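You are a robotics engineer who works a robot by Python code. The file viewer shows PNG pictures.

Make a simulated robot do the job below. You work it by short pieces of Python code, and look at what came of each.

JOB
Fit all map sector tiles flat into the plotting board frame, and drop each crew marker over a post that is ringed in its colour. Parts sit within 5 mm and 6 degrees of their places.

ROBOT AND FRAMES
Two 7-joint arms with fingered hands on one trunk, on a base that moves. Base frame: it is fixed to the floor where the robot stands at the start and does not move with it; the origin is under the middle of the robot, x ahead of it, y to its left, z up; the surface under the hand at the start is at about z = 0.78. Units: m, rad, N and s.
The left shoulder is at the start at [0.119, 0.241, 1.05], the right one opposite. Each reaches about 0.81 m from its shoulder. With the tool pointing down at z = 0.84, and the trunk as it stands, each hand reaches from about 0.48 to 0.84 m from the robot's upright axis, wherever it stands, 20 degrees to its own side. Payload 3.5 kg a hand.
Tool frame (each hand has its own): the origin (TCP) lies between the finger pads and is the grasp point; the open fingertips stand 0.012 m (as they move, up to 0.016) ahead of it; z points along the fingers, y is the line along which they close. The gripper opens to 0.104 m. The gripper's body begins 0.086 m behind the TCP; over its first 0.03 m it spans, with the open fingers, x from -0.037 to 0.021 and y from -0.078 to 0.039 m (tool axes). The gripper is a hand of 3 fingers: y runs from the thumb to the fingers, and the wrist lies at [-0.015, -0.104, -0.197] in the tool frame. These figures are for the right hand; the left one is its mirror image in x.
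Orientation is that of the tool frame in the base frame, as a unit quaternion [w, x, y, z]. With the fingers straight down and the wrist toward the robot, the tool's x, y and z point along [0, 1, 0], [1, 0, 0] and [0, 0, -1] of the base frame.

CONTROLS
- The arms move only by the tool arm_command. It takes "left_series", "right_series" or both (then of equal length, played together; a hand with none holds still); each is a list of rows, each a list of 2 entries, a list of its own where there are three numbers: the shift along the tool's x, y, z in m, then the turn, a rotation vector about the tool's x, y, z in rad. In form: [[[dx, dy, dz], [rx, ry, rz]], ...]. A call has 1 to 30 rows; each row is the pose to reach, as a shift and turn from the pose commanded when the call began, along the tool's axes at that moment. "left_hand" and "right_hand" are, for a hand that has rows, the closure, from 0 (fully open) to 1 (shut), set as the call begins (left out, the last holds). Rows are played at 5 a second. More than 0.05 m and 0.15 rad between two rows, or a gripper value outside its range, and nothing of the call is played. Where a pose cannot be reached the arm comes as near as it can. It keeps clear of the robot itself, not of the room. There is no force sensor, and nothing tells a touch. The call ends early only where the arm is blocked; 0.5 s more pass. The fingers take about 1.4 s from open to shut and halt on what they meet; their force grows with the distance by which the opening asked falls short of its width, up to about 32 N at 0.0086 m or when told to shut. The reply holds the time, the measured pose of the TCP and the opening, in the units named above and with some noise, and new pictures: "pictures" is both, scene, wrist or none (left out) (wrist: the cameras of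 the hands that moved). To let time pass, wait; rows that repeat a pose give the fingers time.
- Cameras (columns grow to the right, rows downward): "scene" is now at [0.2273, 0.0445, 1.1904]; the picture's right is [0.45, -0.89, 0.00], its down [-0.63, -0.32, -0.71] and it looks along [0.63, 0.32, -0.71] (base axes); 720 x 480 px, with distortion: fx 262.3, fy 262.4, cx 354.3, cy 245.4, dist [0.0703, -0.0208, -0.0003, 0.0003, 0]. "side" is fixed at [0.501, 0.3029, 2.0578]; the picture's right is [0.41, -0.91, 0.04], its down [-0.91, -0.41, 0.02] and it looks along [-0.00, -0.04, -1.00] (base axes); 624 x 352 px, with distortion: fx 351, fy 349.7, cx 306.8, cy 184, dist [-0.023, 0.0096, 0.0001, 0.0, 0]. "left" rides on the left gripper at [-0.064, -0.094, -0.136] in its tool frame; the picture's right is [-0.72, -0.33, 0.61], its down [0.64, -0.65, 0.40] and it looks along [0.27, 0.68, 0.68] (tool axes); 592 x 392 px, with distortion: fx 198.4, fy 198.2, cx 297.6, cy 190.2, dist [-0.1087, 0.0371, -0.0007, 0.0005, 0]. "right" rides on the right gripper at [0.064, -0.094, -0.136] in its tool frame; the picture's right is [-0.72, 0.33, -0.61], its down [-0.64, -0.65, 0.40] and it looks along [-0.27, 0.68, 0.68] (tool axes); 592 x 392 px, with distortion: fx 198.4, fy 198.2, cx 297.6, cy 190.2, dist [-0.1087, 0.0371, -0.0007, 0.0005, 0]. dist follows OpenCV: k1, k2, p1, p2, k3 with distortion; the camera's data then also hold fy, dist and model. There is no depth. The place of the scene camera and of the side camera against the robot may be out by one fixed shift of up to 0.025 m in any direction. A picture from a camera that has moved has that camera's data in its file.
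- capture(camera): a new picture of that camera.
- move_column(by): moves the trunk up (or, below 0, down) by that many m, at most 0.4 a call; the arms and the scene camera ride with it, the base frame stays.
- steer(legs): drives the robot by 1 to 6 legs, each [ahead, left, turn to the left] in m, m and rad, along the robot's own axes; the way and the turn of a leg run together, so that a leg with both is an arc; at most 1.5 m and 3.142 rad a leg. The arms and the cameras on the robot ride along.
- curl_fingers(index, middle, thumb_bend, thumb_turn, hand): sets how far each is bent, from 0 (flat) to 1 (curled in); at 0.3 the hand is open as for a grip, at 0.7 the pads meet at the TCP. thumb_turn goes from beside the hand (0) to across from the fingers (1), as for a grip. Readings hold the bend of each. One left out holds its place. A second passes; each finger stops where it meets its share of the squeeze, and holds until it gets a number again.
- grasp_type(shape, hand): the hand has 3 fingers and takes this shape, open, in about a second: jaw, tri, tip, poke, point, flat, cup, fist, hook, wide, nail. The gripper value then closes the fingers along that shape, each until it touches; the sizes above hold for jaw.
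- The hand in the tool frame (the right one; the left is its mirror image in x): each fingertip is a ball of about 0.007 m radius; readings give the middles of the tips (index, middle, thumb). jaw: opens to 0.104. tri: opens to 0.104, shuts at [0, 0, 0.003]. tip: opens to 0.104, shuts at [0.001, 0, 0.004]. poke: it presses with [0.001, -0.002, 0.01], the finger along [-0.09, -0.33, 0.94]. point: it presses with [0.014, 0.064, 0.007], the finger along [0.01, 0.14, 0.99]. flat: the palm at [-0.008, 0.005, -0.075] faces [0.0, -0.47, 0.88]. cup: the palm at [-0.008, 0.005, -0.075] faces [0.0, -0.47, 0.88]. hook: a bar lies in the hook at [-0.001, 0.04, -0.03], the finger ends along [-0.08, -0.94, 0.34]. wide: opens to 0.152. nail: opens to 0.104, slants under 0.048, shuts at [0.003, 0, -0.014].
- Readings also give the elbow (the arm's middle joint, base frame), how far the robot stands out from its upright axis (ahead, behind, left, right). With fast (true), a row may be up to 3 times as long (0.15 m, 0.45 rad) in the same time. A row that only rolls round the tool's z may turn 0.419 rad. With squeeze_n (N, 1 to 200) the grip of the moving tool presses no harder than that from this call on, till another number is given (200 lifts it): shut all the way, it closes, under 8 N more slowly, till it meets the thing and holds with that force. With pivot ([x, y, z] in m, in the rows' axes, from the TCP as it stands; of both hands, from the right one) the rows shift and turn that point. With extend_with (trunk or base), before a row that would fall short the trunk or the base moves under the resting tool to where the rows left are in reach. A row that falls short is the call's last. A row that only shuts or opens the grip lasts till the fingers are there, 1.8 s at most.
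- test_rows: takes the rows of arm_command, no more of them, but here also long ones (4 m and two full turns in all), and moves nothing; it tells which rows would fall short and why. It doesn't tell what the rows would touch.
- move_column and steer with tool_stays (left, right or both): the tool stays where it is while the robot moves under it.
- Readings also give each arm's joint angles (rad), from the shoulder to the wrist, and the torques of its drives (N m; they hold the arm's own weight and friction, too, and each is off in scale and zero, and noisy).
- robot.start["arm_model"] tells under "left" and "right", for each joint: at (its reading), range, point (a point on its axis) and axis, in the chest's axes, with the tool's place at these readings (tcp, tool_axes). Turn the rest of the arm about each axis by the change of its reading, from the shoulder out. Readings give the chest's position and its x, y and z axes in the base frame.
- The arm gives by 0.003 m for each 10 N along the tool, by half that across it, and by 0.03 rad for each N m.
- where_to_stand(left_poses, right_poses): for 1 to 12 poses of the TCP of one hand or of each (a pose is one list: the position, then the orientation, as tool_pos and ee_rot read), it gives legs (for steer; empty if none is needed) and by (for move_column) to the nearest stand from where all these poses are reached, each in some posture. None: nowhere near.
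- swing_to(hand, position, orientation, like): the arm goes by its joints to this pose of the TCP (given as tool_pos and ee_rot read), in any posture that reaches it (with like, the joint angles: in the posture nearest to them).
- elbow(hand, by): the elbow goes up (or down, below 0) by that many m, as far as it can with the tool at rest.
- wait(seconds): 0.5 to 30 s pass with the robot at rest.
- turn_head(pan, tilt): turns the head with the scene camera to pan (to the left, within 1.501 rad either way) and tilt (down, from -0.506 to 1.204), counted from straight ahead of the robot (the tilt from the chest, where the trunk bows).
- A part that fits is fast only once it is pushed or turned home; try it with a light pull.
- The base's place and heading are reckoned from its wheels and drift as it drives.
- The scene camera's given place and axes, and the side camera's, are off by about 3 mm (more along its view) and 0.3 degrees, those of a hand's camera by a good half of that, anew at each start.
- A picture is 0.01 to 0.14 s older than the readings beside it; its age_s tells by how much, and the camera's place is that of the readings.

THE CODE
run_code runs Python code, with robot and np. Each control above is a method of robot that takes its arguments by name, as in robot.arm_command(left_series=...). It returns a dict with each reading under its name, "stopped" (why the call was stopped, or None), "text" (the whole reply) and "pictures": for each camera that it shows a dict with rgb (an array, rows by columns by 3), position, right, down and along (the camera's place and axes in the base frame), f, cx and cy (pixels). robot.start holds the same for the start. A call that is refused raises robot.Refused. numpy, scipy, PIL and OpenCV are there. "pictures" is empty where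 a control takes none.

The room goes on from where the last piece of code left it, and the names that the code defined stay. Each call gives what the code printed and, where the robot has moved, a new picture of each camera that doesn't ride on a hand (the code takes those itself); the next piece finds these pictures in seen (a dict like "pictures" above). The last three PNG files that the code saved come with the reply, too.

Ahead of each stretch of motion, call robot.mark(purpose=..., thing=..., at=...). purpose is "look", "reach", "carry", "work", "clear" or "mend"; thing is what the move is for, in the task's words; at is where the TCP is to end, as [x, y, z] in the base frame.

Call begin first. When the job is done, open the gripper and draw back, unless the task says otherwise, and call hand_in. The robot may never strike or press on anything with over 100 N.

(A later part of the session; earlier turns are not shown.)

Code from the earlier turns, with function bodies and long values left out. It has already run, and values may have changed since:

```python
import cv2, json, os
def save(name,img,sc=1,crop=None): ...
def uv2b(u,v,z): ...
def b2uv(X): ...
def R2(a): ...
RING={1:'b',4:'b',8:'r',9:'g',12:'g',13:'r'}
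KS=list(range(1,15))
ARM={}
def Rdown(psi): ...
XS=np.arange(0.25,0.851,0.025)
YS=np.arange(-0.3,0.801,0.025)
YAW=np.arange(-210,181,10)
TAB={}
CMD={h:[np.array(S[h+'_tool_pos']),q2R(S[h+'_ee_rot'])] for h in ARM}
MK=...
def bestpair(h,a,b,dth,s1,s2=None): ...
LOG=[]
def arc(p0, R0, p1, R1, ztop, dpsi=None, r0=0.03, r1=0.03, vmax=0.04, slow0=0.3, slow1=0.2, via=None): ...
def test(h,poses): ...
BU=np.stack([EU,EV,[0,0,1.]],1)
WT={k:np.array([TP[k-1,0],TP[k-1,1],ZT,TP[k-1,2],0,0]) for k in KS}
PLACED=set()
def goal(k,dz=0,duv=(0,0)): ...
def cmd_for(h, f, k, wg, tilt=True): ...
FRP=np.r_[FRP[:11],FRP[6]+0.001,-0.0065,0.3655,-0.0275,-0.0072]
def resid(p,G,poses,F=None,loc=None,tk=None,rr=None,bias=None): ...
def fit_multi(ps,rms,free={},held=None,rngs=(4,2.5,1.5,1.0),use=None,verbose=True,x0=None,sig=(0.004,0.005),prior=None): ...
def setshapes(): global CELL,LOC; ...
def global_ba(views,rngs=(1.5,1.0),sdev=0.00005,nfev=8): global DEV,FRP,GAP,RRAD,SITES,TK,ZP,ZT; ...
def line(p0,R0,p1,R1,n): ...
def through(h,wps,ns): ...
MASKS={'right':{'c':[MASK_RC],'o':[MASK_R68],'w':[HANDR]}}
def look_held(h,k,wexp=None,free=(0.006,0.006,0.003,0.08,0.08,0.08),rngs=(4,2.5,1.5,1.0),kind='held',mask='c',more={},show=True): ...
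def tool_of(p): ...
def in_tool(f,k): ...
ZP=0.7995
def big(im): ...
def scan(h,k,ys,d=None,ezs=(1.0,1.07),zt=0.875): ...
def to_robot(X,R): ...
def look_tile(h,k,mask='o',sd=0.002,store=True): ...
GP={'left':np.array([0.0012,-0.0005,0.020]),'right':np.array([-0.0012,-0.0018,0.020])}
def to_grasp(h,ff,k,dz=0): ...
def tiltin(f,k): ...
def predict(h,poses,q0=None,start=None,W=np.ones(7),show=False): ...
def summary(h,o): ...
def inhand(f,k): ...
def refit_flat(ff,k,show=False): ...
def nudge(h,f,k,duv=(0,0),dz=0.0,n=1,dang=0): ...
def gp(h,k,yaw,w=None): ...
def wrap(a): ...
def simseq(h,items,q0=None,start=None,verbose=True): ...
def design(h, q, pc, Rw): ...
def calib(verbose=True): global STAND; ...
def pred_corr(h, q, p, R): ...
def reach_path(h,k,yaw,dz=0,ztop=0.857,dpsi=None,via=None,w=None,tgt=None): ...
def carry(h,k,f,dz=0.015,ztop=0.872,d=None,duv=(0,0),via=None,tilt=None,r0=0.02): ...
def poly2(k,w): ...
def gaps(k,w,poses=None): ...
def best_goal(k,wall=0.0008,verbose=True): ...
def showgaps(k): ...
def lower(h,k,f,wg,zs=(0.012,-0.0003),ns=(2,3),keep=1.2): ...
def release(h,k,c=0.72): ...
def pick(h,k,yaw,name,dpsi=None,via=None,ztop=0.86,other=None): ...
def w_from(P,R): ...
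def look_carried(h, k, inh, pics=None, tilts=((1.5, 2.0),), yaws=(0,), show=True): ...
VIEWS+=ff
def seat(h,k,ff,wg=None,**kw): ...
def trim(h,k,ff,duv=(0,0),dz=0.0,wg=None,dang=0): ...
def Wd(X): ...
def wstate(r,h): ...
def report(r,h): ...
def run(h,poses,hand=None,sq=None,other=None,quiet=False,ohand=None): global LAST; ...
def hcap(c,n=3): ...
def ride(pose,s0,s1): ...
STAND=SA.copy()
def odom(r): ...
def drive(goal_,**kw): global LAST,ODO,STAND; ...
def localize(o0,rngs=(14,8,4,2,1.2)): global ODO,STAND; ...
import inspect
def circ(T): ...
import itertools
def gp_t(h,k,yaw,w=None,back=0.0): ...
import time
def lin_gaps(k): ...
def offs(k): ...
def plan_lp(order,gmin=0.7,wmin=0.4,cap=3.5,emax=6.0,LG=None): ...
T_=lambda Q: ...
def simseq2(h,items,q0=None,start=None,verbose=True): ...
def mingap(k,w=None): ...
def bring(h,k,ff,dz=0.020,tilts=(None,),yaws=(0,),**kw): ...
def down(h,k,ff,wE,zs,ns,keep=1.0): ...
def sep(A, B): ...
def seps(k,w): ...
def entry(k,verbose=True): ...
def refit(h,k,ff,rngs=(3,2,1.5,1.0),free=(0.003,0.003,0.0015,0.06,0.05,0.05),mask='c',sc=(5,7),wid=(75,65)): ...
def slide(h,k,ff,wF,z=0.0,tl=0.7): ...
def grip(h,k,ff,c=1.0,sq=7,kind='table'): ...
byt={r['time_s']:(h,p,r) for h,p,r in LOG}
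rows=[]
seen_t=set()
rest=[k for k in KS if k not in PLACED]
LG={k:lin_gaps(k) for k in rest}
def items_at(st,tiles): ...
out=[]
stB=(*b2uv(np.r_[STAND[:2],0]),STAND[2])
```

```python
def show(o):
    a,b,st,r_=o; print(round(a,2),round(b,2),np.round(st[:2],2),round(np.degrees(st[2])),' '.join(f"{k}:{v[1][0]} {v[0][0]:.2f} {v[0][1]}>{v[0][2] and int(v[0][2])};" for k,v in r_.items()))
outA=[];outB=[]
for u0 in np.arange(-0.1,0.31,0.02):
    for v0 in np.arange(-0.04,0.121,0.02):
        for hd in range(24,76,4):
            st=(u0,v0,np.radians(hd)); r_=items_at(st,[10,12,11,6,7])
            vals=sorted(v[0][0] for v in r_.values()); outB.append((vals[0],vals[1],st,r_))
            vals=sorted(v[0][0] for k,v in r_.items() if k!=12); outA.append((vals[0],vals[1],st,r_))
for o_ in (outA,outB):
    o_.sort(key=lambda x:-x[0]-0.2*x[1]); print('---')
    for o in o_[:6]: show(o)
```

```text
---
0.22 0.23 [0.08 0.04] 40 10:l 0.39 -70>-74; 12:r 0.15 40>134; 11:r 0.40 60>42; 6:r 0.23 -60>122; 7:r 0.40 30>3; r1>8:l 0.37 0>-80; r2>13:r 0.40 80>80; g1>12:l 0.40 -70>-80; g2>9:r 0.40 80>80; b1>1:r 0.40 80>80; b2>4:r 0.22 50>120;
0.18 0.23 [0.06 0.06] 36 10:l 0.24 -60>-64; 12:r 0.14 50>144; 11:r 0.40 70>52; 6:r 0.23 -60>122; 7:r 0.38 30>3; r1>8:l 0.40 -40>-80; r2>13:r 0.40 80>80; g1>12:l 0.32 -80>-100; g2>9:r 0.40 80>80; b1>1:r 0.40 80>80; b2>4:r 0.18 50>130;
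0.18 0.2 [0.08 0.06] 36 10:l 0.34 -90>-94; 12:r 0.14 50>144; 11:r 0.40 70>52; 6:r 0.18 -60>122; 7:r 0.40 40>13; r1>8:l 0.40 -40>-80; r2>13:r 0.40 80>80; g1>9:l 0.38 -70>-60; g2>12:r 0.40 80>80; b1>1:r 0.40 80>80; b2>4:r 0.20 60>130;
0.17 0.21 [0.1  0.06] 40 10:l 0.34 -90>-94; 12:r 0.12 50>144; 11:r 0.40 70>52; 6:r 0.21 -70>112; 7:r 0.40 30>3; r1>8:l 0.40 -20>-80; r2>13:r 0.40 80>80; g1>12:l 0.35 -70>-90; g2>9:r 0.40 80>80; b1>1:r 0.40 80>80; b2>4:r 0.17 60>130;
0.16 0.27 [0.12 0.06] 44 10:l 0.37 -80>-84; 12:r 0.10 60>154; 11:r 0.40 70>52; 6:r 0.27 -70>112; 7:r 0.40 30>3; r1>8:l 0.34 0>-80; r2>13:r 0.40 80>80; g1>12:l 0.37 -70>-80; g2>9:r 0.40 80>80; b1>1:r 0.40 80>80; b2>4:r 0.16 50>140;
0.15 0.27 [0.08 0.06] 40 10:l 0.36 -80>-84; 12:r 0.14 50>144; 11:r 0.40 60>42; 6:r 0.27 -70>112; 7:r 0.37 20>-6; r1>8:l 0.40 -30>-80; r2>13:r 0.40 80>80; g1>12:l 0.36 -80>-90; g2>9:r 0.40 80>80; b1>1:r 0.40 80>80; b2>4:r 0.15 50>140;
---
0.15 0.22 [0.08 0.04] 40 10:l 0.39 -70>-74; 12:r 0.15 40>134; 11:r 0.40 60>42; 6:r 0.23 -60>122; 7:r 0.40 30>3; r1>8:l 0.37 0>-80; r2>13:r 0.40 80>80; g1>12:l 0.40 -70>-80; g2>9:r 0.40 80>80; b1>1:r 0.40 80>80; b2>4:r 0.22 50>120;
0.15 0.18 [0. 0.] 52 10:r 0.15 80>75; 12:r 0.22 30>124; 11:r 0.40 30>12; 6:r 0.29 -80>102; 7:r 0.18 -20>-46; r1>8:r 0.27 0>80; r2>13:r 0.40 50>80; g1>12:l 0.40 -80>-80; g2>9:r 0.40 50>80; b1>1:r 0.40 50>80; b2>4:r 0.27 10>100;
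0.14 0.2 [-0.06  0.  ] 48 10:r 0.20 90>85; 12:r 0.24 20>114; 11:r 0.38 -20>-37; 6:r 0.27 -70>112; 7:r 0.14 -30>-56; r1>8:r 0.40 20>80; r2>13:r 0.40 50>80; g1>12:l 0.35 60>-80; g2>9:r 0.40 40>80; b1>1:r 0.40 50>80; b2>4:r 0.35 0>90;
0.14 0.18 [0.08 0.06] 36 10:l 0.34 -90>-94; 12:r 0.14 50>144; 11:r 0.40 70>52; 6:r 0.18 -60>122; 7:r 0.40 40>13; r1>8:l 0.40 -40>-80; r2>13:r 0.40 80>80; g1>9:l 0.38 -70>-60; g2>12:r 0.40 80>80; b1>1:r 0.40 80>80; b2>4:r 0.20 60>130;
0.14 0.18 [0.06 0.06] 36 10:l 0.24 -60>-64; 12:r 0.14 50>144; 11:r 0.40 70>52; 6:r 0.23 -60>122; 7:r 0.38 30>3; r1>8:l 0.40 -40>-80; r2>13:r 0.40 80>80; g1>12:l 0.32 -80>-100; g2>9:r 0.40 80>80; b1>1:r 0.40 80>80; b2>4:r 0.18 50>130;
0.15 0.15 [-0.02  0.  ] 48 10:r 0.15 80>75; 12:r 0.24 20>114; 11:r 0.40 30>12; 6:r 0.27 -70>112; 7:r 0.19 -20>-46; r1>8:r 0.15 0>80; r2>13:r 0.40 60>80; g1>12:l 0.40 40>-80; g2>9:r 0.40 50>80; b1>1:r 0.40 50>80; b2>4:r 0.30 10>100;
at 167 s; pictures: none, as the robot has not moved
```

```python
ORDER=[14,10,12,11,7,6]
SC_=np.r_[uv2b(0.08,0.04,0)[:2],np.radians(40)]; SB_=STAND.copy()
for f in VIEWS:
    if f['p0']['cam']=='right' and f.get('held')==13: print('right in-hand 13',(in_tool(f,13)[0]*1000).round(1))
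GP['right']=np.array([0.001,-0.002,0.017])
parkL=(uv2b(-0.15,0.78,0.885),Rdown(np.radians(-70))); pl=arc(*CMD['left'],*parkL,0.885,r0=0.02); ol=predict('left',pl); print('left park',len(pl),summary('left',ol))
qr,cr,_=simseq2('right',[dict(k=14,yaw=30)])
a12=gp('right',12,80); parkR=ride((a12[0]+[0,0,0.07],a12[1]),SC_,SB_); o=predict('right',arc(*cr,*parkR,0.878),qr,cr); print('right park',summary('right',o)); qr=o[-1][0]
for s in np.linspace(0,1,5):
    st=SB_+(SC_-SB_)*s; E=[ride((x,np.eye(3)),SB_,st)[0] for x in (ol[-1][1],ol[-1][2],o[-1][1],o[-1][2],parkR[0])]; print(round(s,2),[b2uv(e).round(2).tolist() for e in E])
STAND=SC_.copy()
try:
    for y in (-30,-10,10,30): simseq2('left',[dict(k=10,yaw=y)],ol[-1][0],tuple(ride(parkL,SB_,SC_)))
    print('right'); simseq2('right',[dict(k=12,yaw=80),dict(k=11,yaw=100),dict(k=7,yaw=70),dict(k=6,yaw=-20,d=182)],qr,tuple(ride(parkR,SB_,SC_)))
finally: STAND=SB_.copy()
```

```text
right in-hand 13 [-4.7 -5.2 21.2]
right in-hand 13 [-2.9 -7.2 22.1]
right in-hand 13 [-4.3 -6.9 21.5]
right in-hand 13 [-4.1 -6.8 21.5]
right in-hand 13 [-3.9 -6.5 21. ]
right in-hand 13 [-3.9 -6.3 21.3]
right in-hand 13 [-3.3 -1.7 20.6]
left park 11 margin 0.63 (j6 row 10/11) q4min 1.12 |q6|min 1.13 q2max 0.82 elbow z 0.995..1.033 u -0.41..-0.34 wrist u -0.25 qend [ 1.73  0.81 -1.22  1.12  1.9  -1.38 -0.94]
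 reach 14 30 margin 0.83 (j4 row 0/5) q4min 1.66 |q6|min 0.83 q2max 1.34 elbow z 1.039..1.039 u 0.42..0.42 wrist u 0.47 qend [ 1.73  1.33 -1.57  1.66  1.69 -0.83 -0.26]
 carry 14 74 margin 0.18 (j4 row 11/20) q4min 1.67 |q6|min 0.87 q2max 1.35 elbow z 1.029..1.029 u 0.24..0.42 wrist u -0.04 qend [ 1.79  0.07 -1.65  2.06  1.01 -1.05  0.83]
right park margin -0.13 (j4 row 9/17) q4min 2.06 |q6|min 1.00 q2max 1.91 elbow z 1.040..1.049 u 0.24..0.42 wrist u -0.04 qend [ 1.9   1.91 -1.51  2.36  1.8  -1.03 -0.28]
0.0 [[-0.41, 0.58], [-0.25, 0.8], [0.36, -0.1], [0.38, 0.18], [0.33, 0.28]]
0.25 [[-0.43, 0.51], [-0.32, 0.76], [0.44, -0.02], [0.41, 0.26], [0.35, 0.35]]
0.5 [[-0.45, 0.44], [-0.38, 0.7], [0.5, 0.07], [0.42, 0.33], [0.35, 0.41]]
0.75 [[-0.45, 0.35], [-0.43, 0.62], [0.55, 0.15], [0.43, 0.4], [0.34, 0.46]]
1.0 [[-0.44, 0.25], [-0.46, 0.53], [0.58, 0.23], [0.42, 0.45], [0.32, 0.5]]
 reach 10 -30 margin 0.64 (j6 row 0/8) q4min 1.20 |q6|min 1.16 q2max 1.39 elbow z 1.027..1.027 u -0.49..-0.45 wrist u -0.52 qend [ 1.44  1.39 -1.24  1.67  2.06 -1.16 -1.09]
 carry 10 -34 margin 0.28 (j4 row 9/16) q4min 1.67 |q6|min 1.10 q2max 1.40 elbow z 0.985..0.985 u -0.49..-0.35 wrist u -0.52 qend [ 1.61  0.4  -1.46  2.11  1.13 -1.1   0.43]
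 reach 10 -10 margin 0.66 (j6 row 0/8) q4min 1.22 |q6|min 0.92 q2max 1.50 elbow z 1.029..1.038 u -0.49..-0.45 wrist u -0.50 qend [ 1.46  1.49 -1.3   1.83  1.9  -0.92 -0.69]
 carry 10 -14 margin 0.16 (j4 row 9/16) q4min 1.84 |q6|min 0.97 q2max 1.50 elbow z 0.981..0.981 u -0.49..-0.34 wrist u -0.50 qend [ 1.6   0.36 -1.48  2.2   0.89 -1.29  0.9 ]
 reach 10 10 margin 0.52 (j4 row 6/9) q4min 1.22 |q6|min 0.79 q2max 1.56 elbow z 1.030..1.045 u -0.49..-0.45 wrist u -0.47 qend [ 1.49  1.56 -1.36  1.99  1.58 -0.79 -0.12]
 carry 10 6 margin 0.07 (j4 row 8/16) q4min 2.00 |q6|min 0.84 q2max 1.57 elbow z 0.986..0.986 u -0.49..-0.31 wrist u -0.47 qend [ 1.63  0.27 -1.53  2.22  0.76 -1.53  1.32]
 reach 10 30 margin 0.38 (j4 row 9/12) q4min 1.20 |q6|min 0.85 q2max 1.58 elbow z 1.030..1.046 u -0.49..-0.45 wrist u -0.46 qend [ 1.52  1.57 -1.4   2.13  1.18 -0.85  0.52]
 carry 10 26 margin 0.02 (j4 row 7/16) q4min 2.13 |q6|min 0.89 q2max 1.58 elbow z 0.994..0.994 u -0.49..-0.28 wrist u -0.43 qend [ 1.66  0.14 -1.57  2.19  0.76 -1.77  1.69]
right
 reach 12 80 margin 0.15 (j4 row 0/4) q4min 2.35 |q6|min 0.80 q2max 1.91 elbow z 1.049..1.050 u 0.58..0.58 wrist u 0.42 qend [ 1.8   1.9  -1.71  2.35  1.64 -0.8  -0.32]
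 carry 12 175 margin 0.13 (j4 row 3/17) q4min 1.56 |q6|min 0.86 q2max 1.90 elbow z 1.020..1.020 u 0.25..0.58 wrist u -0.03 qend [ 1.75  0.27 -1.55  1.56  2.05 -1.27 -1.16]
 reach 11 100 margin 0.60 (j4 row 6/18) q4min 1.29 |q6|min 1.25 q2max 1.49 elbow z 1.028..1.042 u 0.25..0.55 wrist u -0.03 qend [ 1.69  1.47 -1.54  1.29  2.23 -1.26 -1.38]
 carry 11 82 margin 0.53 (j4 row 10/18) q4min 1.30 |q6|min 0.97 q2max 1.50 elbow z 1.035..1.035 u 0.31..0.55 wrist u 0.03 qend [ 1.8   0.46 -1.63  1.75  1.12 -0.97  0.69]
 reach 7 70 margin 0.68 (j4 row 4/18) q4min 0.79 |q6|min 0.95 q2max 1.17 elbow z 1.025..1.025 u 0.31..0.50 wrist u 0.03 qend [ 1.68  1.05 -1.42  0.79  2.02 -1.08 -0.93]
 carry 7 43 margin 0.32 (j4 row 12/18) q4min 0.81 |q6|min 0.98 q2max 1.26 elbow z 1.032..1.039 u 0.28..0.52 wrist u 0.01 qend [ 1.82  0.36 -1.67  2.1   0.85 -1.58  1.71]
 reach 6 -20 margin 0.38 (j6 row 4/14) q4min 0.77 |q6|min 1.44 q2max 0.56 elbow z 1.032..1.032 u 0.27..0.34 wrist u 0.01 qend [ 1.79  0.34 -1.63  0.77  0.94 -1.44  1.55]
 carry 6 162 margin 0.45 (j2 row 27/28) q4min 0.78 |q6|min 1.00 q2max 0.67 elbow z 1.004..1.004 u 0.18..0.37 wrist u -0.07 qend [ 1.68  0.05 -1.39  1.02  1.94 -1.39 -1.22]
at 167 s; pictures: none, as the robot has not moved
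```

```python
def mm(h,os):
    Q=np.array([x[0] for o in os for x in o]); A=ARM[h]; E=b2uv(np.array([x[1] for o in os for x in o])); Wr=b2uv(np.array([x[2] for o in os for x in o]))
    return np.minimum(Q-A['lo'],A['hi']-Q).min(),E[:,0].min(),Wr[:,0].min(),np.abs(Q[:,5]).min(),Q[:,3].min()
qL0=ol[-1][0]; qR14,cr14,_=simseq2('right',[dict(k=14,yaw=30)],verbose=False)
def rob(x,y,z,st): return np.r_[st[:2]+R2(st[2])@[x,y],z]
parkR=(rob(0.44,-0.35,0.89,SB_),Rdown(np.radians(50))); viaR=[rob(0.47,-0.08,0.878,SB_)]
o=predict('right',arc(*cr14,*parkR,0.878,via=viaR),qR14,cr14); print('right park',summary('right',o)); qR0=o[-1][0]
t0=time.time()
for u0,v0,hd in [(0.10,0.04,40),(0.10,0.04,44),(0.12,0.04,44),(0.10,0.02,44),(0.12,0.02,48),(0.12,0.0,52),(0.11,0.03,46)]:
    S_=np.r_[uv2b(u0,v0,0)[:2],np.radians(hd)]; STAND=S_.copy()
    try:
        L_=[(y,)+mm('left',simseq2('left',[dict(k=10,yaw=y,vc=[uv2b(-0.2,0.55,0.872)])],qL0,tuple(ride(parkL,SB_,S_)),False)[2]) for y in (0,15)]
        R_=[(y,)+mm('right',simseq2('right',[dict(k=12,yaw=y,vc=[uv2b(0.15,0.56,0.872)])],qR0,tuple(ride(parkR,SB_,S_)),False)[2])[:1] for y in (70,85,100,115)]
        R6=[(y,)+mm('right',simseq2('right',[dict(k=6,yaw=y,d=182,dr=y-50-hd)],qR0,tuple(ride(parkR,SB_,S_)),False)[2])[:1] for y in (-30,-15,0)]
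        print(u0,v0,hd,'L',np.round(L_,2).tolist(),'12',np.round(R_,2).tolist(),'6',np.round(R6,2).tolist())
    finally: STAND=SB_.copy()
print(time.time()-t0)
```

```text
right park margin 0.26 (j4 row 11/17) q4min 2.06 |q6|min 1.00 q2max 1.64 elbow z 1.040..1.054 u 0.24..0.42 wrist u -0.04 qend [ 1.87  1.64 -1.45  2.12  1.9  -1.09 -0.44]
0.1 0.04 40 L [[0.0, 0.25, -0.47, -0.48, 0.86, 1.21], [15.0, 0.24, -0.47, -0.46, 0.79, 1.21]] 12 [[70.0, 0.04], [85.0, 0.15], [100.0, 0.25], [115.0, 0.31]] 6 [[-30.0, 0.32], [-15.0, 0.31], [0.0, 0.09]]
0.1 0.04 44 L [[0.0, 0.33, -0.47, -0.48, 0.9, 1.22], [15.0, 0.32, -0.47, -0.48, 0.83, 1.21]] 12 [[70.0, 0.02], [85.0, 0.12], [100.0, 0.22], [115.0, 0.32]] 6 [[-30.0, 0.35], [-15.0, 0.4], [0.0, 0.33]]
0.12 0.04 44 L [[0.0, 0.3, -0.45, -0.48, 0.92, 1.21], [15.0, 0.28, -0.45, -0.46, 0.83, 1.2]] 12 [[70.0, -0.02], [85.0, 0.09], [100.0, 0.19], [115.0, 0.29]] 6 [[-30.0, 0.36], [-15.0, 0.38], [0.0, 0.2]]
0.1 0.02 44 L [[0.0, 0.41, -0.47, -0.48, 0.92, 1.22], [15.0, 0.39, -0.47, -0.48, 0.85, 1.2]] 12 [[70.0, 0.09], [85.0, 0.19], [100.0, 0.3], [115.0, 0.31]] 6 [[-30.0, -1.26], [-15.0, 0.4], [0.0, 0.24]]
0.12 0.02 48 L [[0.0, 0.46, -0.45, -0.49, 0.98, 1.2], [15.0, 0.43, -0.45, -0.49, 0.89, 1.19]] 12 [[70.0, 0.03], [85.0, 0.14], [100.0, 0.24], [115.0, 0.34]] 6 [[-30.0, 0.38], [-15.0, 0.4], [0.0, 0.32]]
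0.12 0.0 52 L [[0.0, 0.55, -0.44, -0.51, 1.02, 1.19], [15.0, 0.5, -0.45, -0.51, 0.93, 1.2]] 12 [[70.0, 0.09], [85.0, 0.19], [100.0, 0.3], [115.0, 0.33]] 6 [[-30.0, 0.4], [-15.0, 0.4], [0.0, 0.32]]
0.11 0.03 46 L [[0.0, 0.39, -0.46, -0.48, 0.94, 1.22], [15.0, 0.37, -0.46, -0.48, 0.86, 1.2]] 12 [[70.0, 0.03], [85.0, 0.13], [100.0, 0.23], [115.0, 0.33]] 6 [[-30.0, 0.37], [-15.0, 0.4], [0.0, 0.33]]
7.101499080657959
at 167 s; pictures: none, as the robot has not moved
```

```python
SC_=np.r_[uv2b(0.12,0.03,0)[:2],np.radians(44)]
GP['right']=np.array([0.0014,-0.005,0.017]); calib(False)
path=reach_path('right',14,30,ztop=0.86); assert test('right',path).startswith('every') and test('left',pl).startswith('every')
robot.mark(purpose='reach',thing='map sector tile 14 (corner)',at=[float(x) for x in path[-1][0]])
r=robot.grasp_type(shape='tip',hand='right'); LAST=r; print(r['right_fingertips'],r['right_finger_gap'])
print(len(path),len(pl))
# spread the short descent over the left hand's rows
P_=np.array([CMD['right'][0]]+[p for p,R in path]); s_=np.linspace(0,len(path),len(pl)+1)[1:]
path2=[(np.array([np.interp(s,np.arange(len(P_)),P_[:,i]) for i in range(3)]),path[-1][1]) for s in s_]
run('right',path2,hand=0.72,other=pl); report(LAST,'left'); print(LAST['right_fingertips'])
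ff=look_tile('right',14,'o')
vl=[f for f in VIEWS if f['p0']['cam']=='left'][-1]; vr=ff[0]
print('left post in tool',(in_tool(vl,1)[0]*1000).round(1))
a=cv2.resize(vl['p0']['rgb'][170:290,250:370],None,fx=7,fy=7,interpolation=cv2.INTER_CUBIC); b=cv2.resize(vr['p0']['rgb'][:,::-1][170:290,246:366],None,fx=7,fy=7,interpolation=cv2.INTER_CUBIC); save('b.png',np.hstack([a,b]))
```

```text
reach 14 5 corr [2.1 4.8 1.4] margin 0.84 (j4 row 0/5) q4min 1.65 |q6|min 0.82 q2max 1.34 elbow z 1.038..1.038 u 0.42..0.42 wrist u 0.47 qend [ 1.73  1.33 -1.57  1.65  1.7  -0.82 -0.28]
[[0.0004, 0.0552, 0.0033], [-0.0094, -0.004, -0.0435], [-0.0001, -0.0575, 0.0019]] 0.0942
5 11
right t 171.0 stop None err mm [ 2.5  0.8 -0.5] deg [ 0.1  -0.06  0.28] gap 0.0275 elbow uvz [0.419 0.062 1.036] q [1.702, 1.328, -1.534, 1.642, 1.698, -0.834, -0.284]
left t 171.0 stop None err mm [-0.8  0.3 -2. ] deg [-0.13  0.09  0.17] gap 0.0294 elbow uvz [-0.409  0.578  1.028] q [1.712, 0.812, -1.192, 1.131, 1.881, -1.388, -0.932]
[[0.0001, 0.0224, 0.0041], [-0.0089, -0.0037, -0.0474], [0.0008, -0.0233, 0.0032]]
right n 102 held 0 med 1.0 cam mm [1.7 2.1 1.1] deg [ 0.01 -0.1   0.03]
scene n 415 held 0 med 0.62 cam mm [-5.1 -5.1  1.8] deg [ 0.33 -0.16 -0.02]
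tile update mm [ 0.7 -0.1] -0.06 post in tool [ 4.2 -6.4 16.9] tool - cmd [4.9 2.5 1.3]
left post in tool [-1.8 -5.  17.3]
at 171 s; pictures: scene, side, a.png, b.png
```

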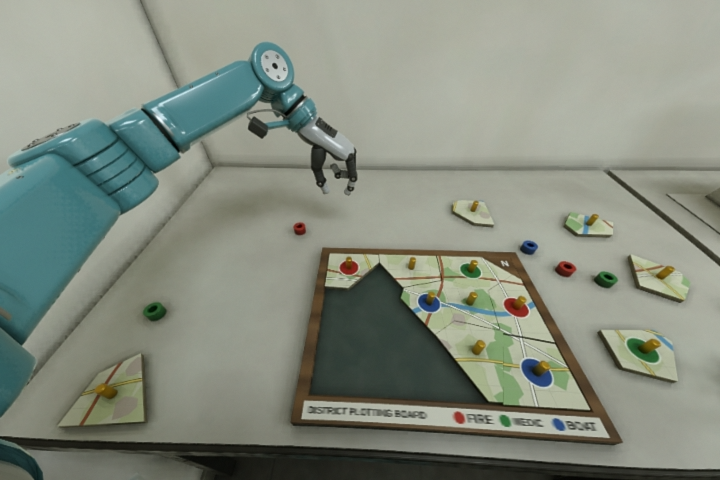

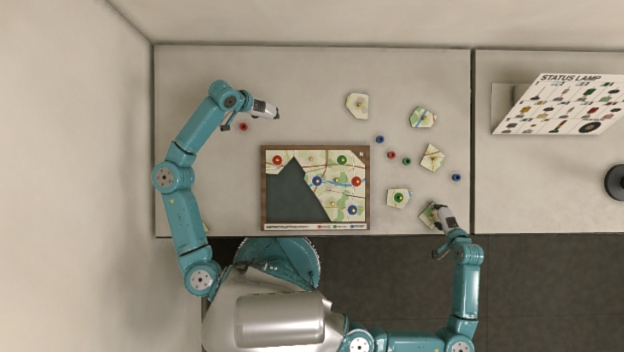

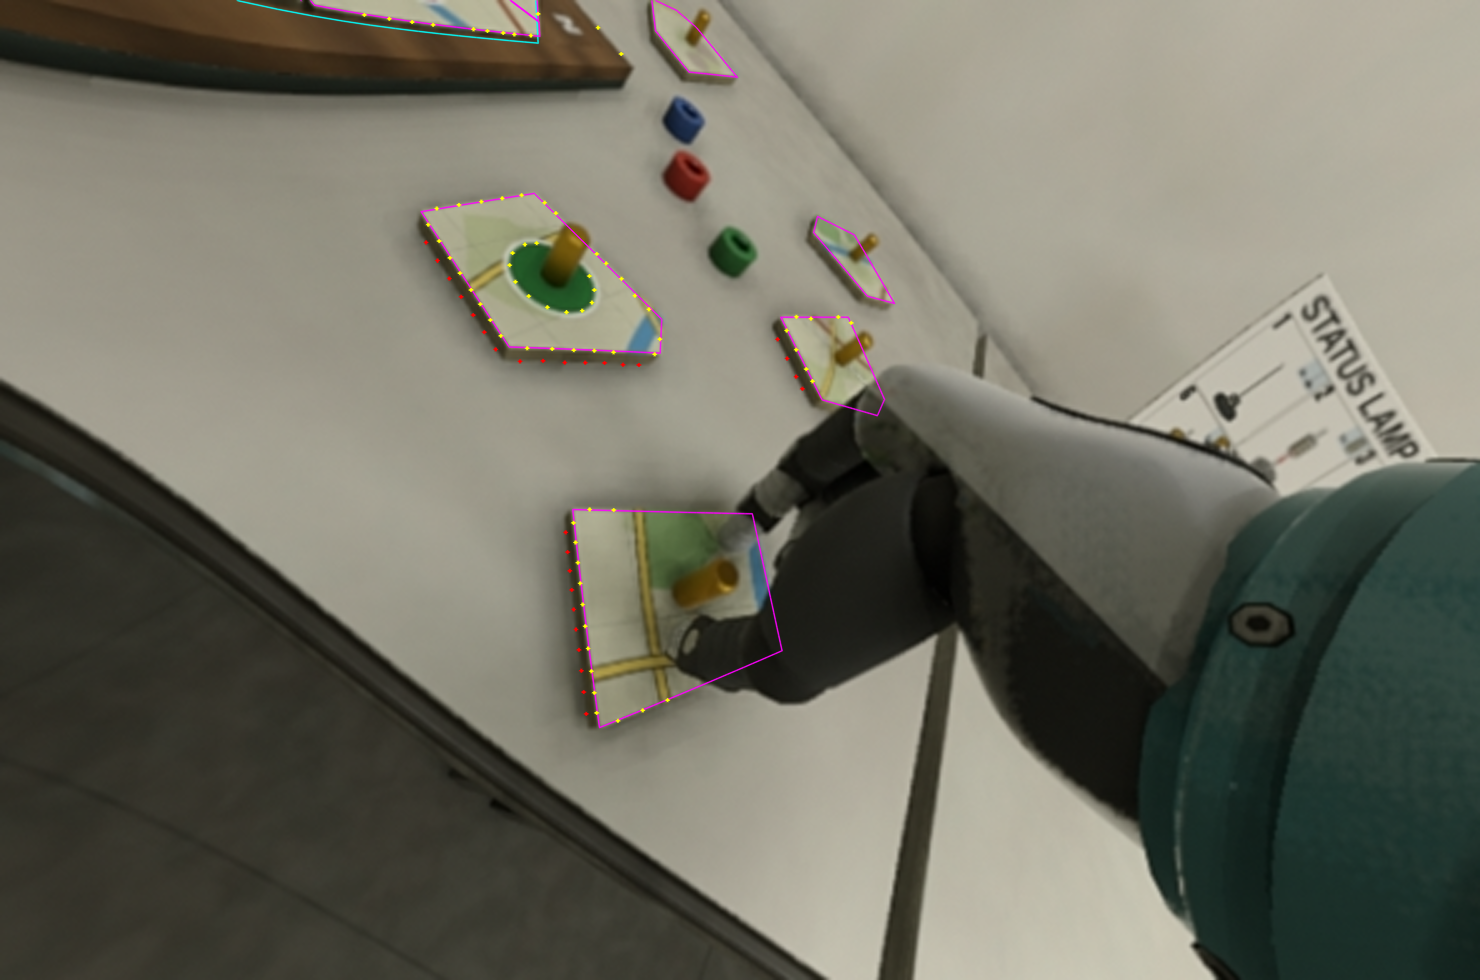

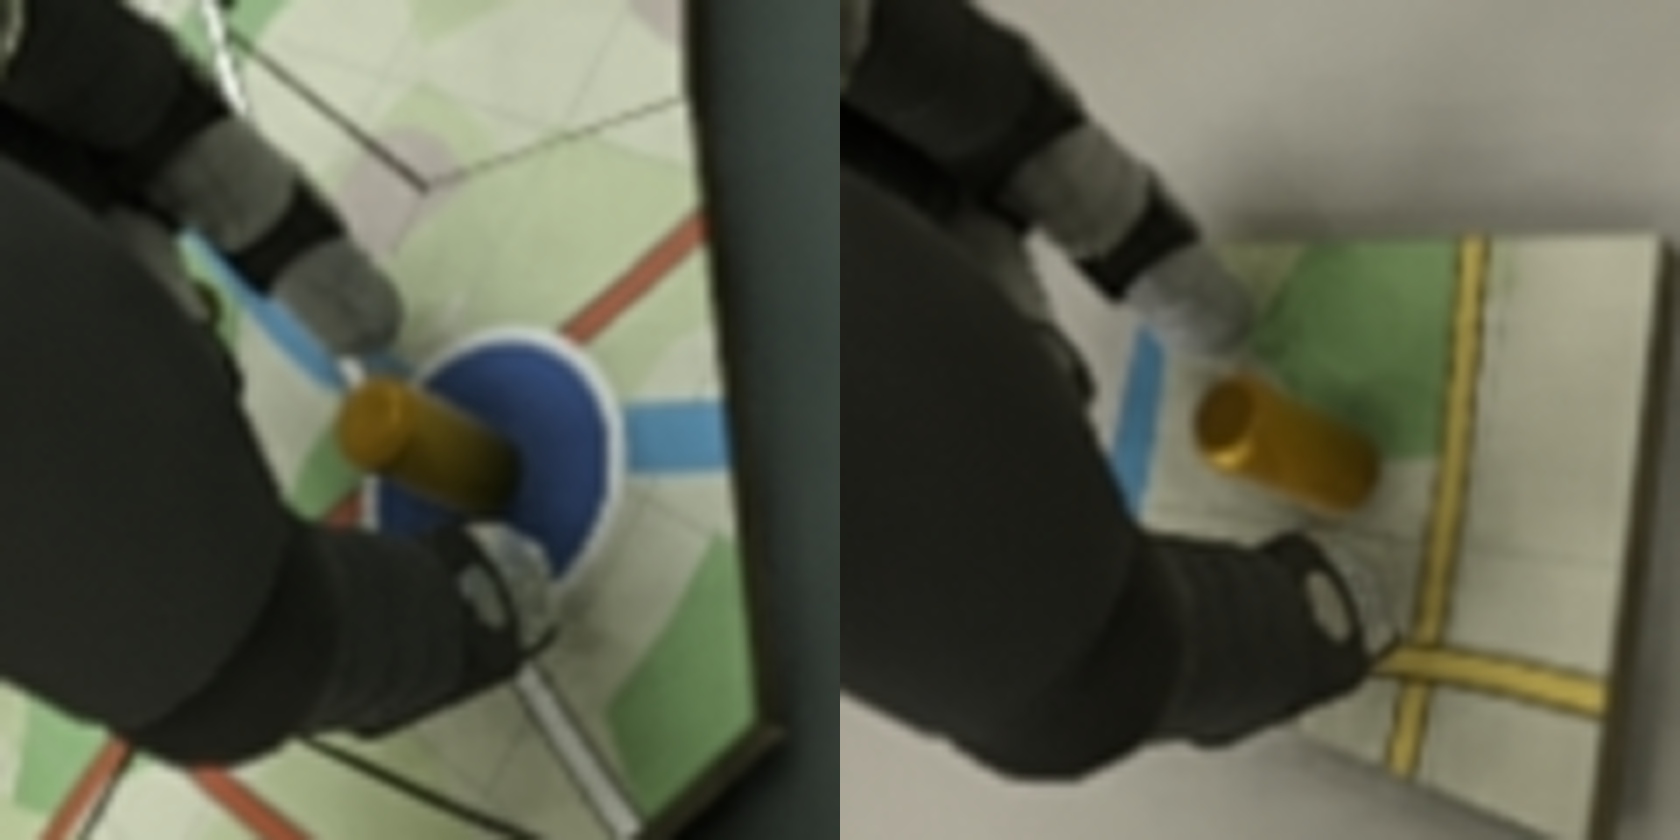

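```python
GP['right']=np.array([0.0022,-0.0052,0.017])
print(MASKS['right'].keys())
MASKS['right']['o']=[[(591-4-x,y) if x>0 else (591,y) for x,y in poly] for poly in MASKS['left']['o']]; MASKS['right']['o']=[[(min(591,x+8),y) for x,y in poly] for poly in MASKS['right']['o']]
ff=grip('right',14,ff)
im=ff[0]['p0']['rgb'].copy()
for poly in MASKS['right']['c']: cv2.polylines(im,[np.array(poly,np.int32)],True,(255,0,0),1)
for poly in MASKS['right']['o']: cv2.polylines(im,[np.array(poly,np.int32)],True,(0,0,255),1)
save('b.png',cv2.resize(im[130:330,200:420],None,fx=4,fy=4,interpolation=cv2.INTER_CUBIC))
```

```text
dict_keys(['c', 'o', 'w'])
right n 93 held 16 med 0.67 cam mm [3.  1.4 0.6] deg [ 0.1  -0.03  0.06]
scene n 413 held 0 med 0.59 cam mm [-5.2 -5.   1.8] deg [ 0.33 -0.16 -0.01]
tile 14 from place mm [577.14 -18.8   -8.25] deg [-43.77   0.    -0.  ] sd [0.13 0.16 0.1  0.12 0.06 0.06] in tool [ 1.8 -4.7 18. ]
right t 173.1 stop None err mm [2.  0.2 0.7] deg [ 0.1  -0.06  0.28] gap 0.0107 elbow uvz [0.419 0.061 1.038] q [1.702, 1.337, -1.534, 1.656, 1.693, -0.836, -0.276]
[[0.0006, 0.0107, 0.0029], [-0.0094, -0.003, -0.0531], [-0.0003, -0.0102, 0.0021]] [0.67, 0.97, 0.66, 1.0]
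right n 97 held 19 med 0.59 cam mm [3.1 1.4 0.7] deg [ 0.1  -0.01  0.05]
scene n 414 held 0 med 0.6 cam mm [-5.1 -5.   1.8] deg [ 0.33 -0.16 -0.02]
tile 14 from place mm [576.69 -18.12  -8.33] deg [-44.83   0.     0.  ] sd [0.13 0.19 0.23 0.12 0.22 0.21] in tool [ 2.2 -3.9 18.2]
   moved [-0.4  0.7 -0.1] [-1.06 -0.    0.  ]
   in hand mm [ 2.24 -3.95 18.17] yaw -129.47 tilt [0.08 0.08] gap 0.0107
at 173 s; pictures: scene, side, a.png, b.png
```

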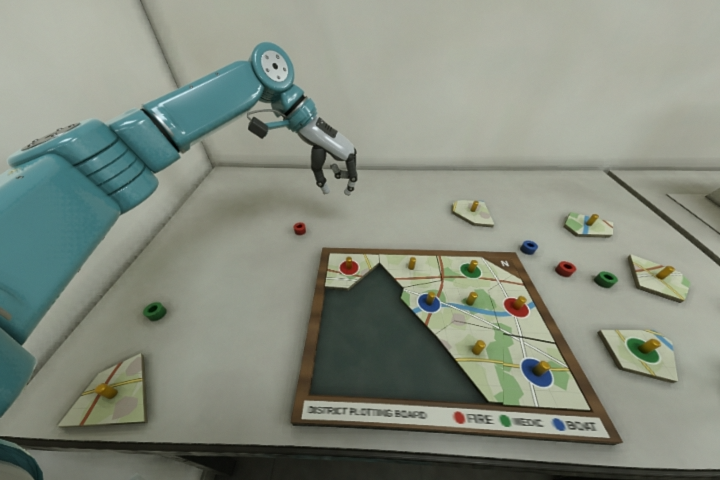

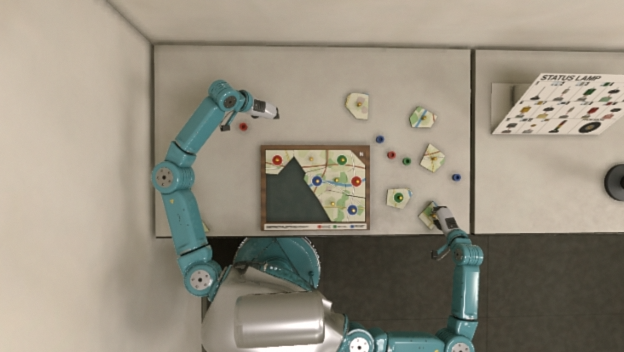

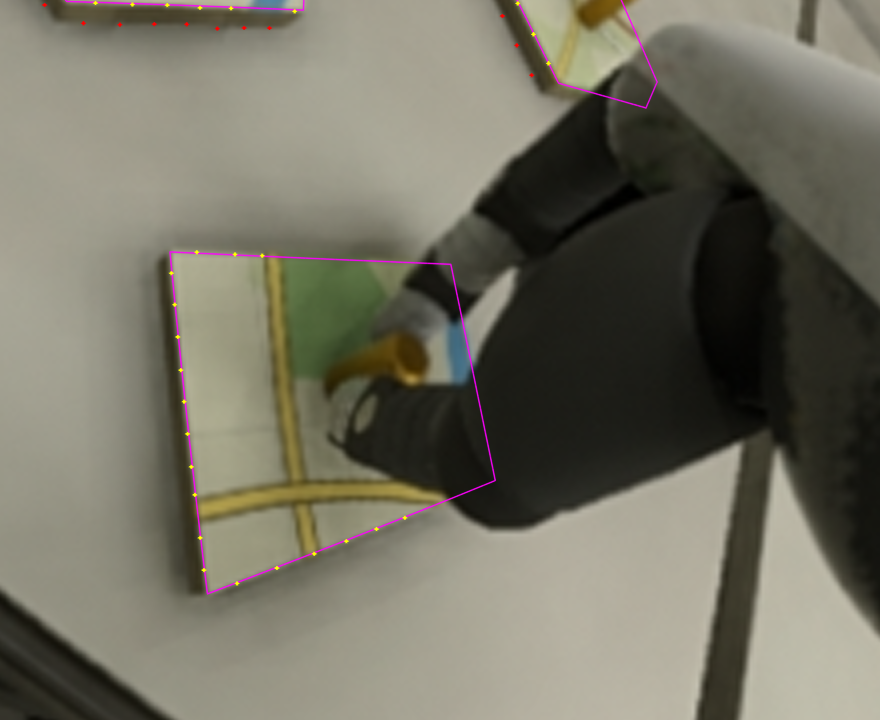

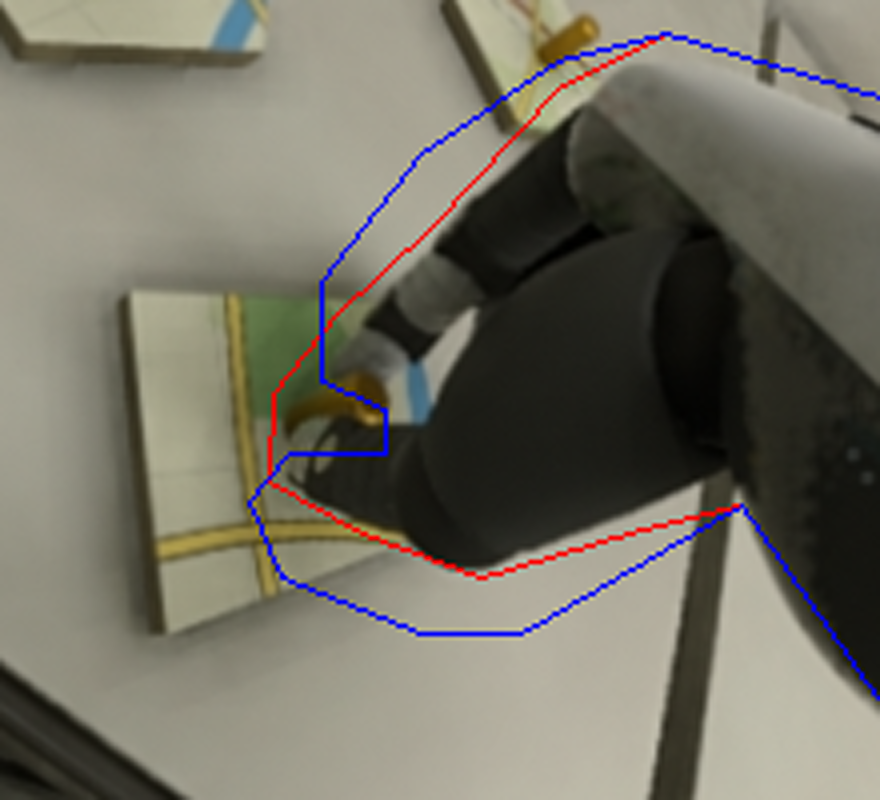

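```python
GP['right']=np.array([0.0019,-0.0041,0.017])
MASKS['right']['c']=[[(x-1,y+2) if (y>235 and x<340) else (x,y) for x,y in poly] for poly in MASKS['right']['c']]
ff=bring('right',14,ff,via=[uv2b(0.15,0.48,0.874)],tilts=((-0.7,1.5),),yaws=(-3,0,3))
```

```text
final [-0.8 -0.8 -0. ] entry [ 2.3  2.3 -0. ] room 3.5 seps {} {}
carry 14 21 corr [-0.4  5.7  1.4] margin 0.29 (j4 row 13/21) q4min 1.67 |q6|min 0.87 q2max 1.35 elbow z 1.038..1.038 u 0.25..0.42 wrist u -0.03 qend [ 1.81  0.1  -1.6   2.06  1.09 -1.06  0.77]
right t 177.8 stop None err mm [ 0.7 -1.3 -1.5] deg [-0.06 -0.06 -0.02] gap 0.0097 elbow uvz [0.246 0.36  1.041] q [1.833, 0.099, -1.607, 2.065, 1.098, -1.052, 0.778]
[[0.0006, 0.0107, 0.0029], [-0.0081, -0.0013, -0.0582], [-0.0003, -0.0111, 0.0027]] [0.67, 1.0, 0.67, 1.0]
   start (-0.7, 1.5) -3 score 22.0 [0.3 1.  0.3]
   start (-0.7, 1.5) 0 score 22.0 [0.3 1.  0.3]
   start (-0.7, 1.5) 3 score 22.0 [0.3 1.1 0.3]
tile 14 score 22.0 of [18, 5] from place mm [ 3.84  3.03 18.2 ] deg [0.19 1.08 0.31] sd [0.09 0.18 0.45 0.19 1.1  0.51]
   in hand mm [ 1.87 -3.83 17.82] yaw -129.72 tilt [ 0.54 -0.83] gap 0.0097
   gaps 14 [(-1, 4.1, 4.4), ('(12)', -3.1, -2.8), ('(6)', -2.0, -1.8), (-5, 4.9, 5.2)]
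at 178 s; pictures: scene, side, a.png
```

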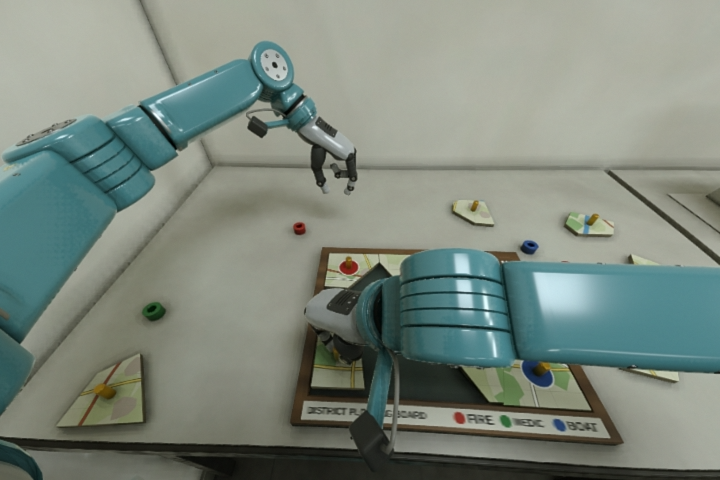

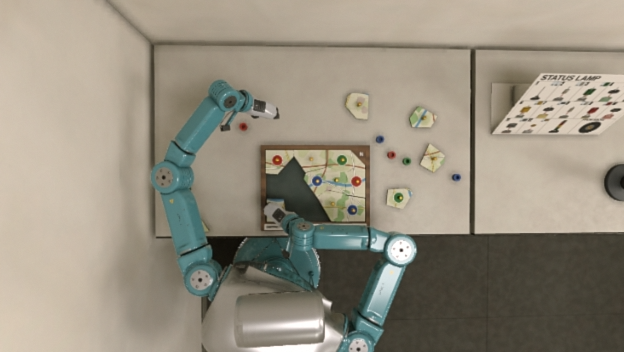

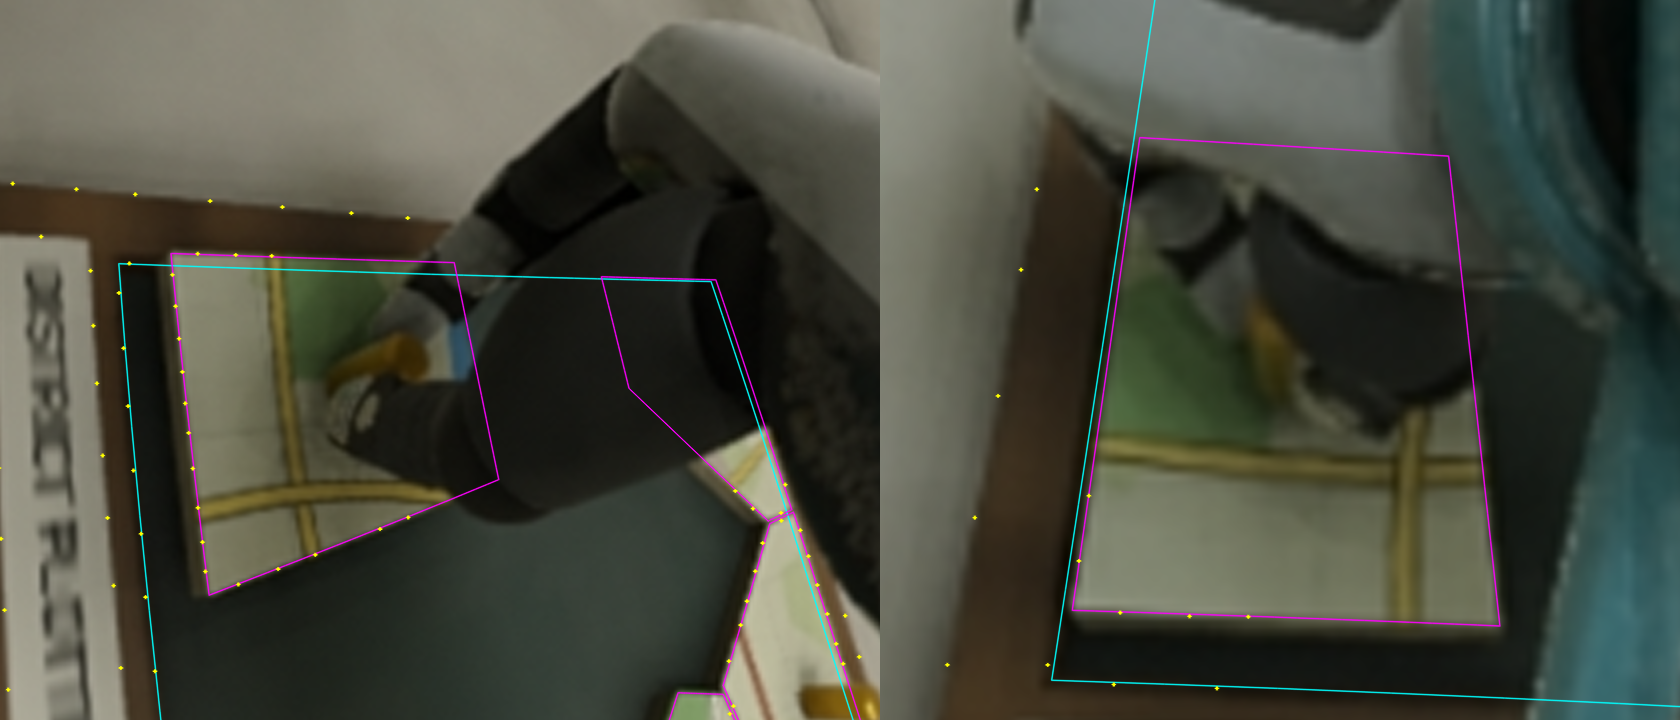

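```python
wF,wE,c=entry(14); wE=goal(14,0,(0.003,0.0028)); ff=down('right',14,ff,wE,zs=(0.002,),ns=(4,),keep=1.5)
if mingap(14)>0 and WT[14][2]-ZP<0.005: ff=slide('right',14,ff,goal(14,0,(-0.0005,-0.0005)),z=0.0008)
```

```text
final [-0.8 -0.8 -0. ] entry [ 2.3  2.3 -0. ] room 3.5 seps {} {}
right t 178.9 stop None err mm [ 1.8 -0.2  0.2] deg [-0.04  0.06  0.18] gap 0.0098 elbow uvz [0.246 0.364 1.031] q [1.801, 0.098, -1.635, 2.058, 1.054, -1.04, 0.782]
[[0.0006, 0.0107, 0.0029], [-0.0081, -0.0013, -0.0582], [-0.0003, -0.0111, 0.0027]]
tile 14 score 21.5 of [18, 5] from place mm [3.44 3.16 3.64] deg [0.01 1.48 0.46] sd [0.08 0.2  0.42 0.19 1.13 0.52]
   in hand mm [ 1.93 -3.88 17.42] yaw -129.57 tilt [ 0.79 -1.26] gap 0.0098
   gaps 14 [(-1, 4.4, 4.4), ('(12)', -2.6, -2.6), ('(6)', -2.0, -2.0), (-5, 4.6, 4.7)]
right t 179.7 stop None err mm [ 2.  -0.4 -1.1] deg [-0.03  0.1   0.07] gap 0.0108 elbow uvz [0.243 0.366 1.031] q [1.794, 0.086, -1.639, 2.056, 1.051, -1.047, 0.794]
[[0.0006, 0.0128, 0.0045], [-0.0081, -0.0013, -0.0582], [0.0011, -0.0114, 0.002]]
tile 14 score 22.1 of [18, 5] from place mm [-0.16 -0.15  1.18] deg [-1.59 -0.33 -3.  ] sd [0.09 0.17 0.55 0.16 1.12 0.44]
   in hand mm [ 1.72 -4.09 17.55] yaw -128.0 tilt [1.97 2.26] gap 0.0108
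   gaps 14 [(-1, 2.0, 0.0), ('(12)', 2.7, 0.4), ('(6)', 2.1, 0.5), (-5, 2.2, -0.0)]
at 180 s; pictures: scene, side, a.png
```

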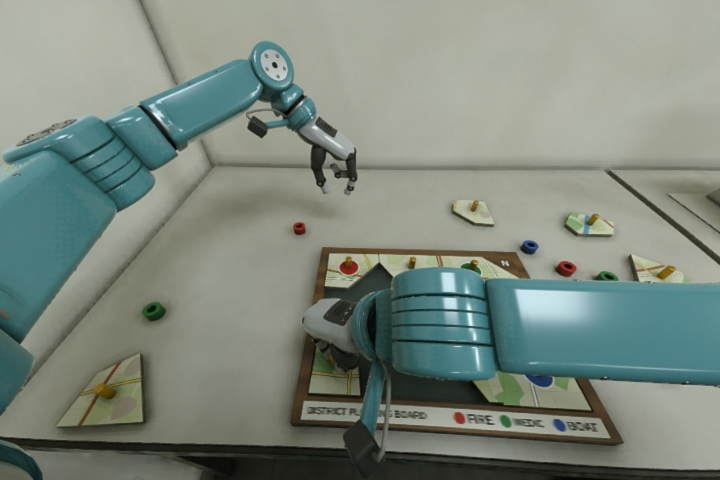

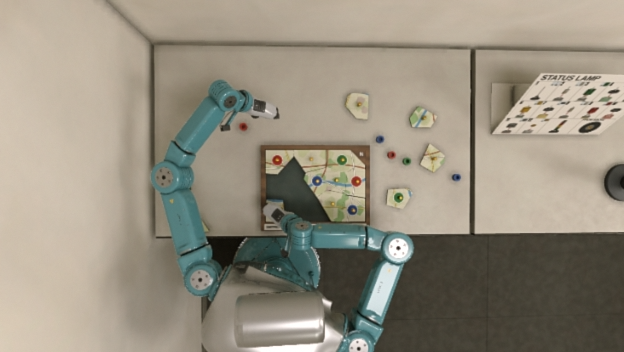

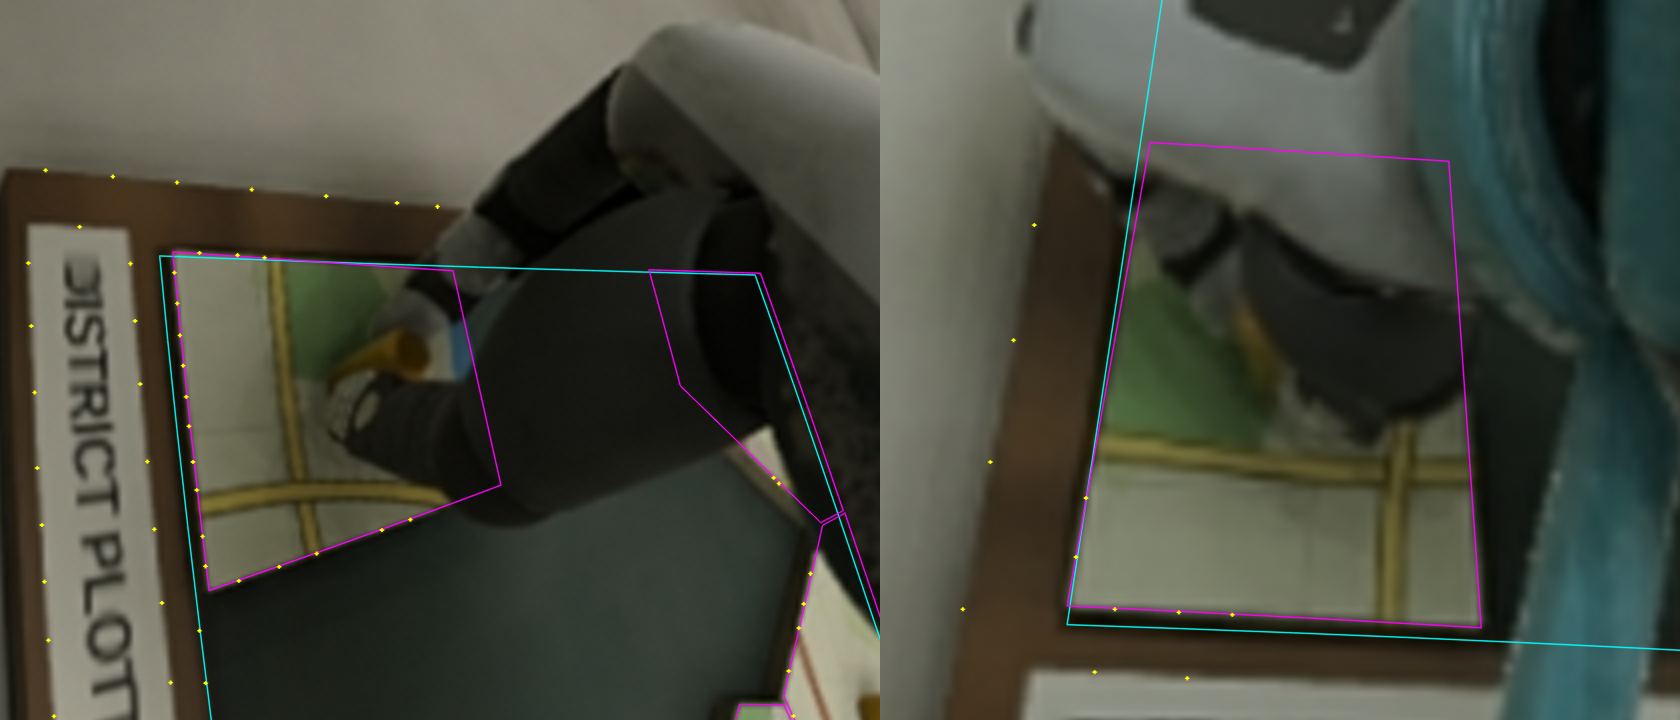

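```python
f=ff[0]; w=f['poses'][14]; g=w.copy(); g[2]+=0.0012; g[3]+=np.radians(1.3); g[4:]*=0.4; g[:2]+=[-0.0002,-0.0002]
inh=in_tool(f,14)[:2]; run('right',[cmd_for('right',f,14,g)]); print(LAST['right_fingertips']); ff=look_carried('right',14,inh,tilts=(None,)); showgaps(14); VIEWS.extend(ff)
```

```text
right t 180.3 stop None err mm [ 0.2 -0.2 -0.5] deg [-0.08 -0.27  0.04] gap 0.0108 elbow uvz [0.248 0.362 1.024] q [1.78, 0.106, -1.637, 2.068, 1.038, -1.018, 0.777]
[[0.0006, 0.0128, 0.0045], [-0.0081, -0.0013, -0.0582], [0.0011, -0.0114, 0.002]]
tile 14 score 22.8 of [18, 6] from place mm [-1.1  -1.03  0.83] deg [-0.16 -0.07 -2.35] sd [0.09 0.18 0.53 0.17 1.07 0.45]
   in hand mm [ 1.59 -4.35 17.72] yaw -128.36 tilt [2.32 3.09] gap 0.0108
   gaps 14 [(-1, 0.3, 0.1), ('(12)', 2.6, 2.4), ('(6)', 2.4, 2.2), (-5, 0.2, -0.0)]
at 180 s; pictures: scene, side, a.png
```

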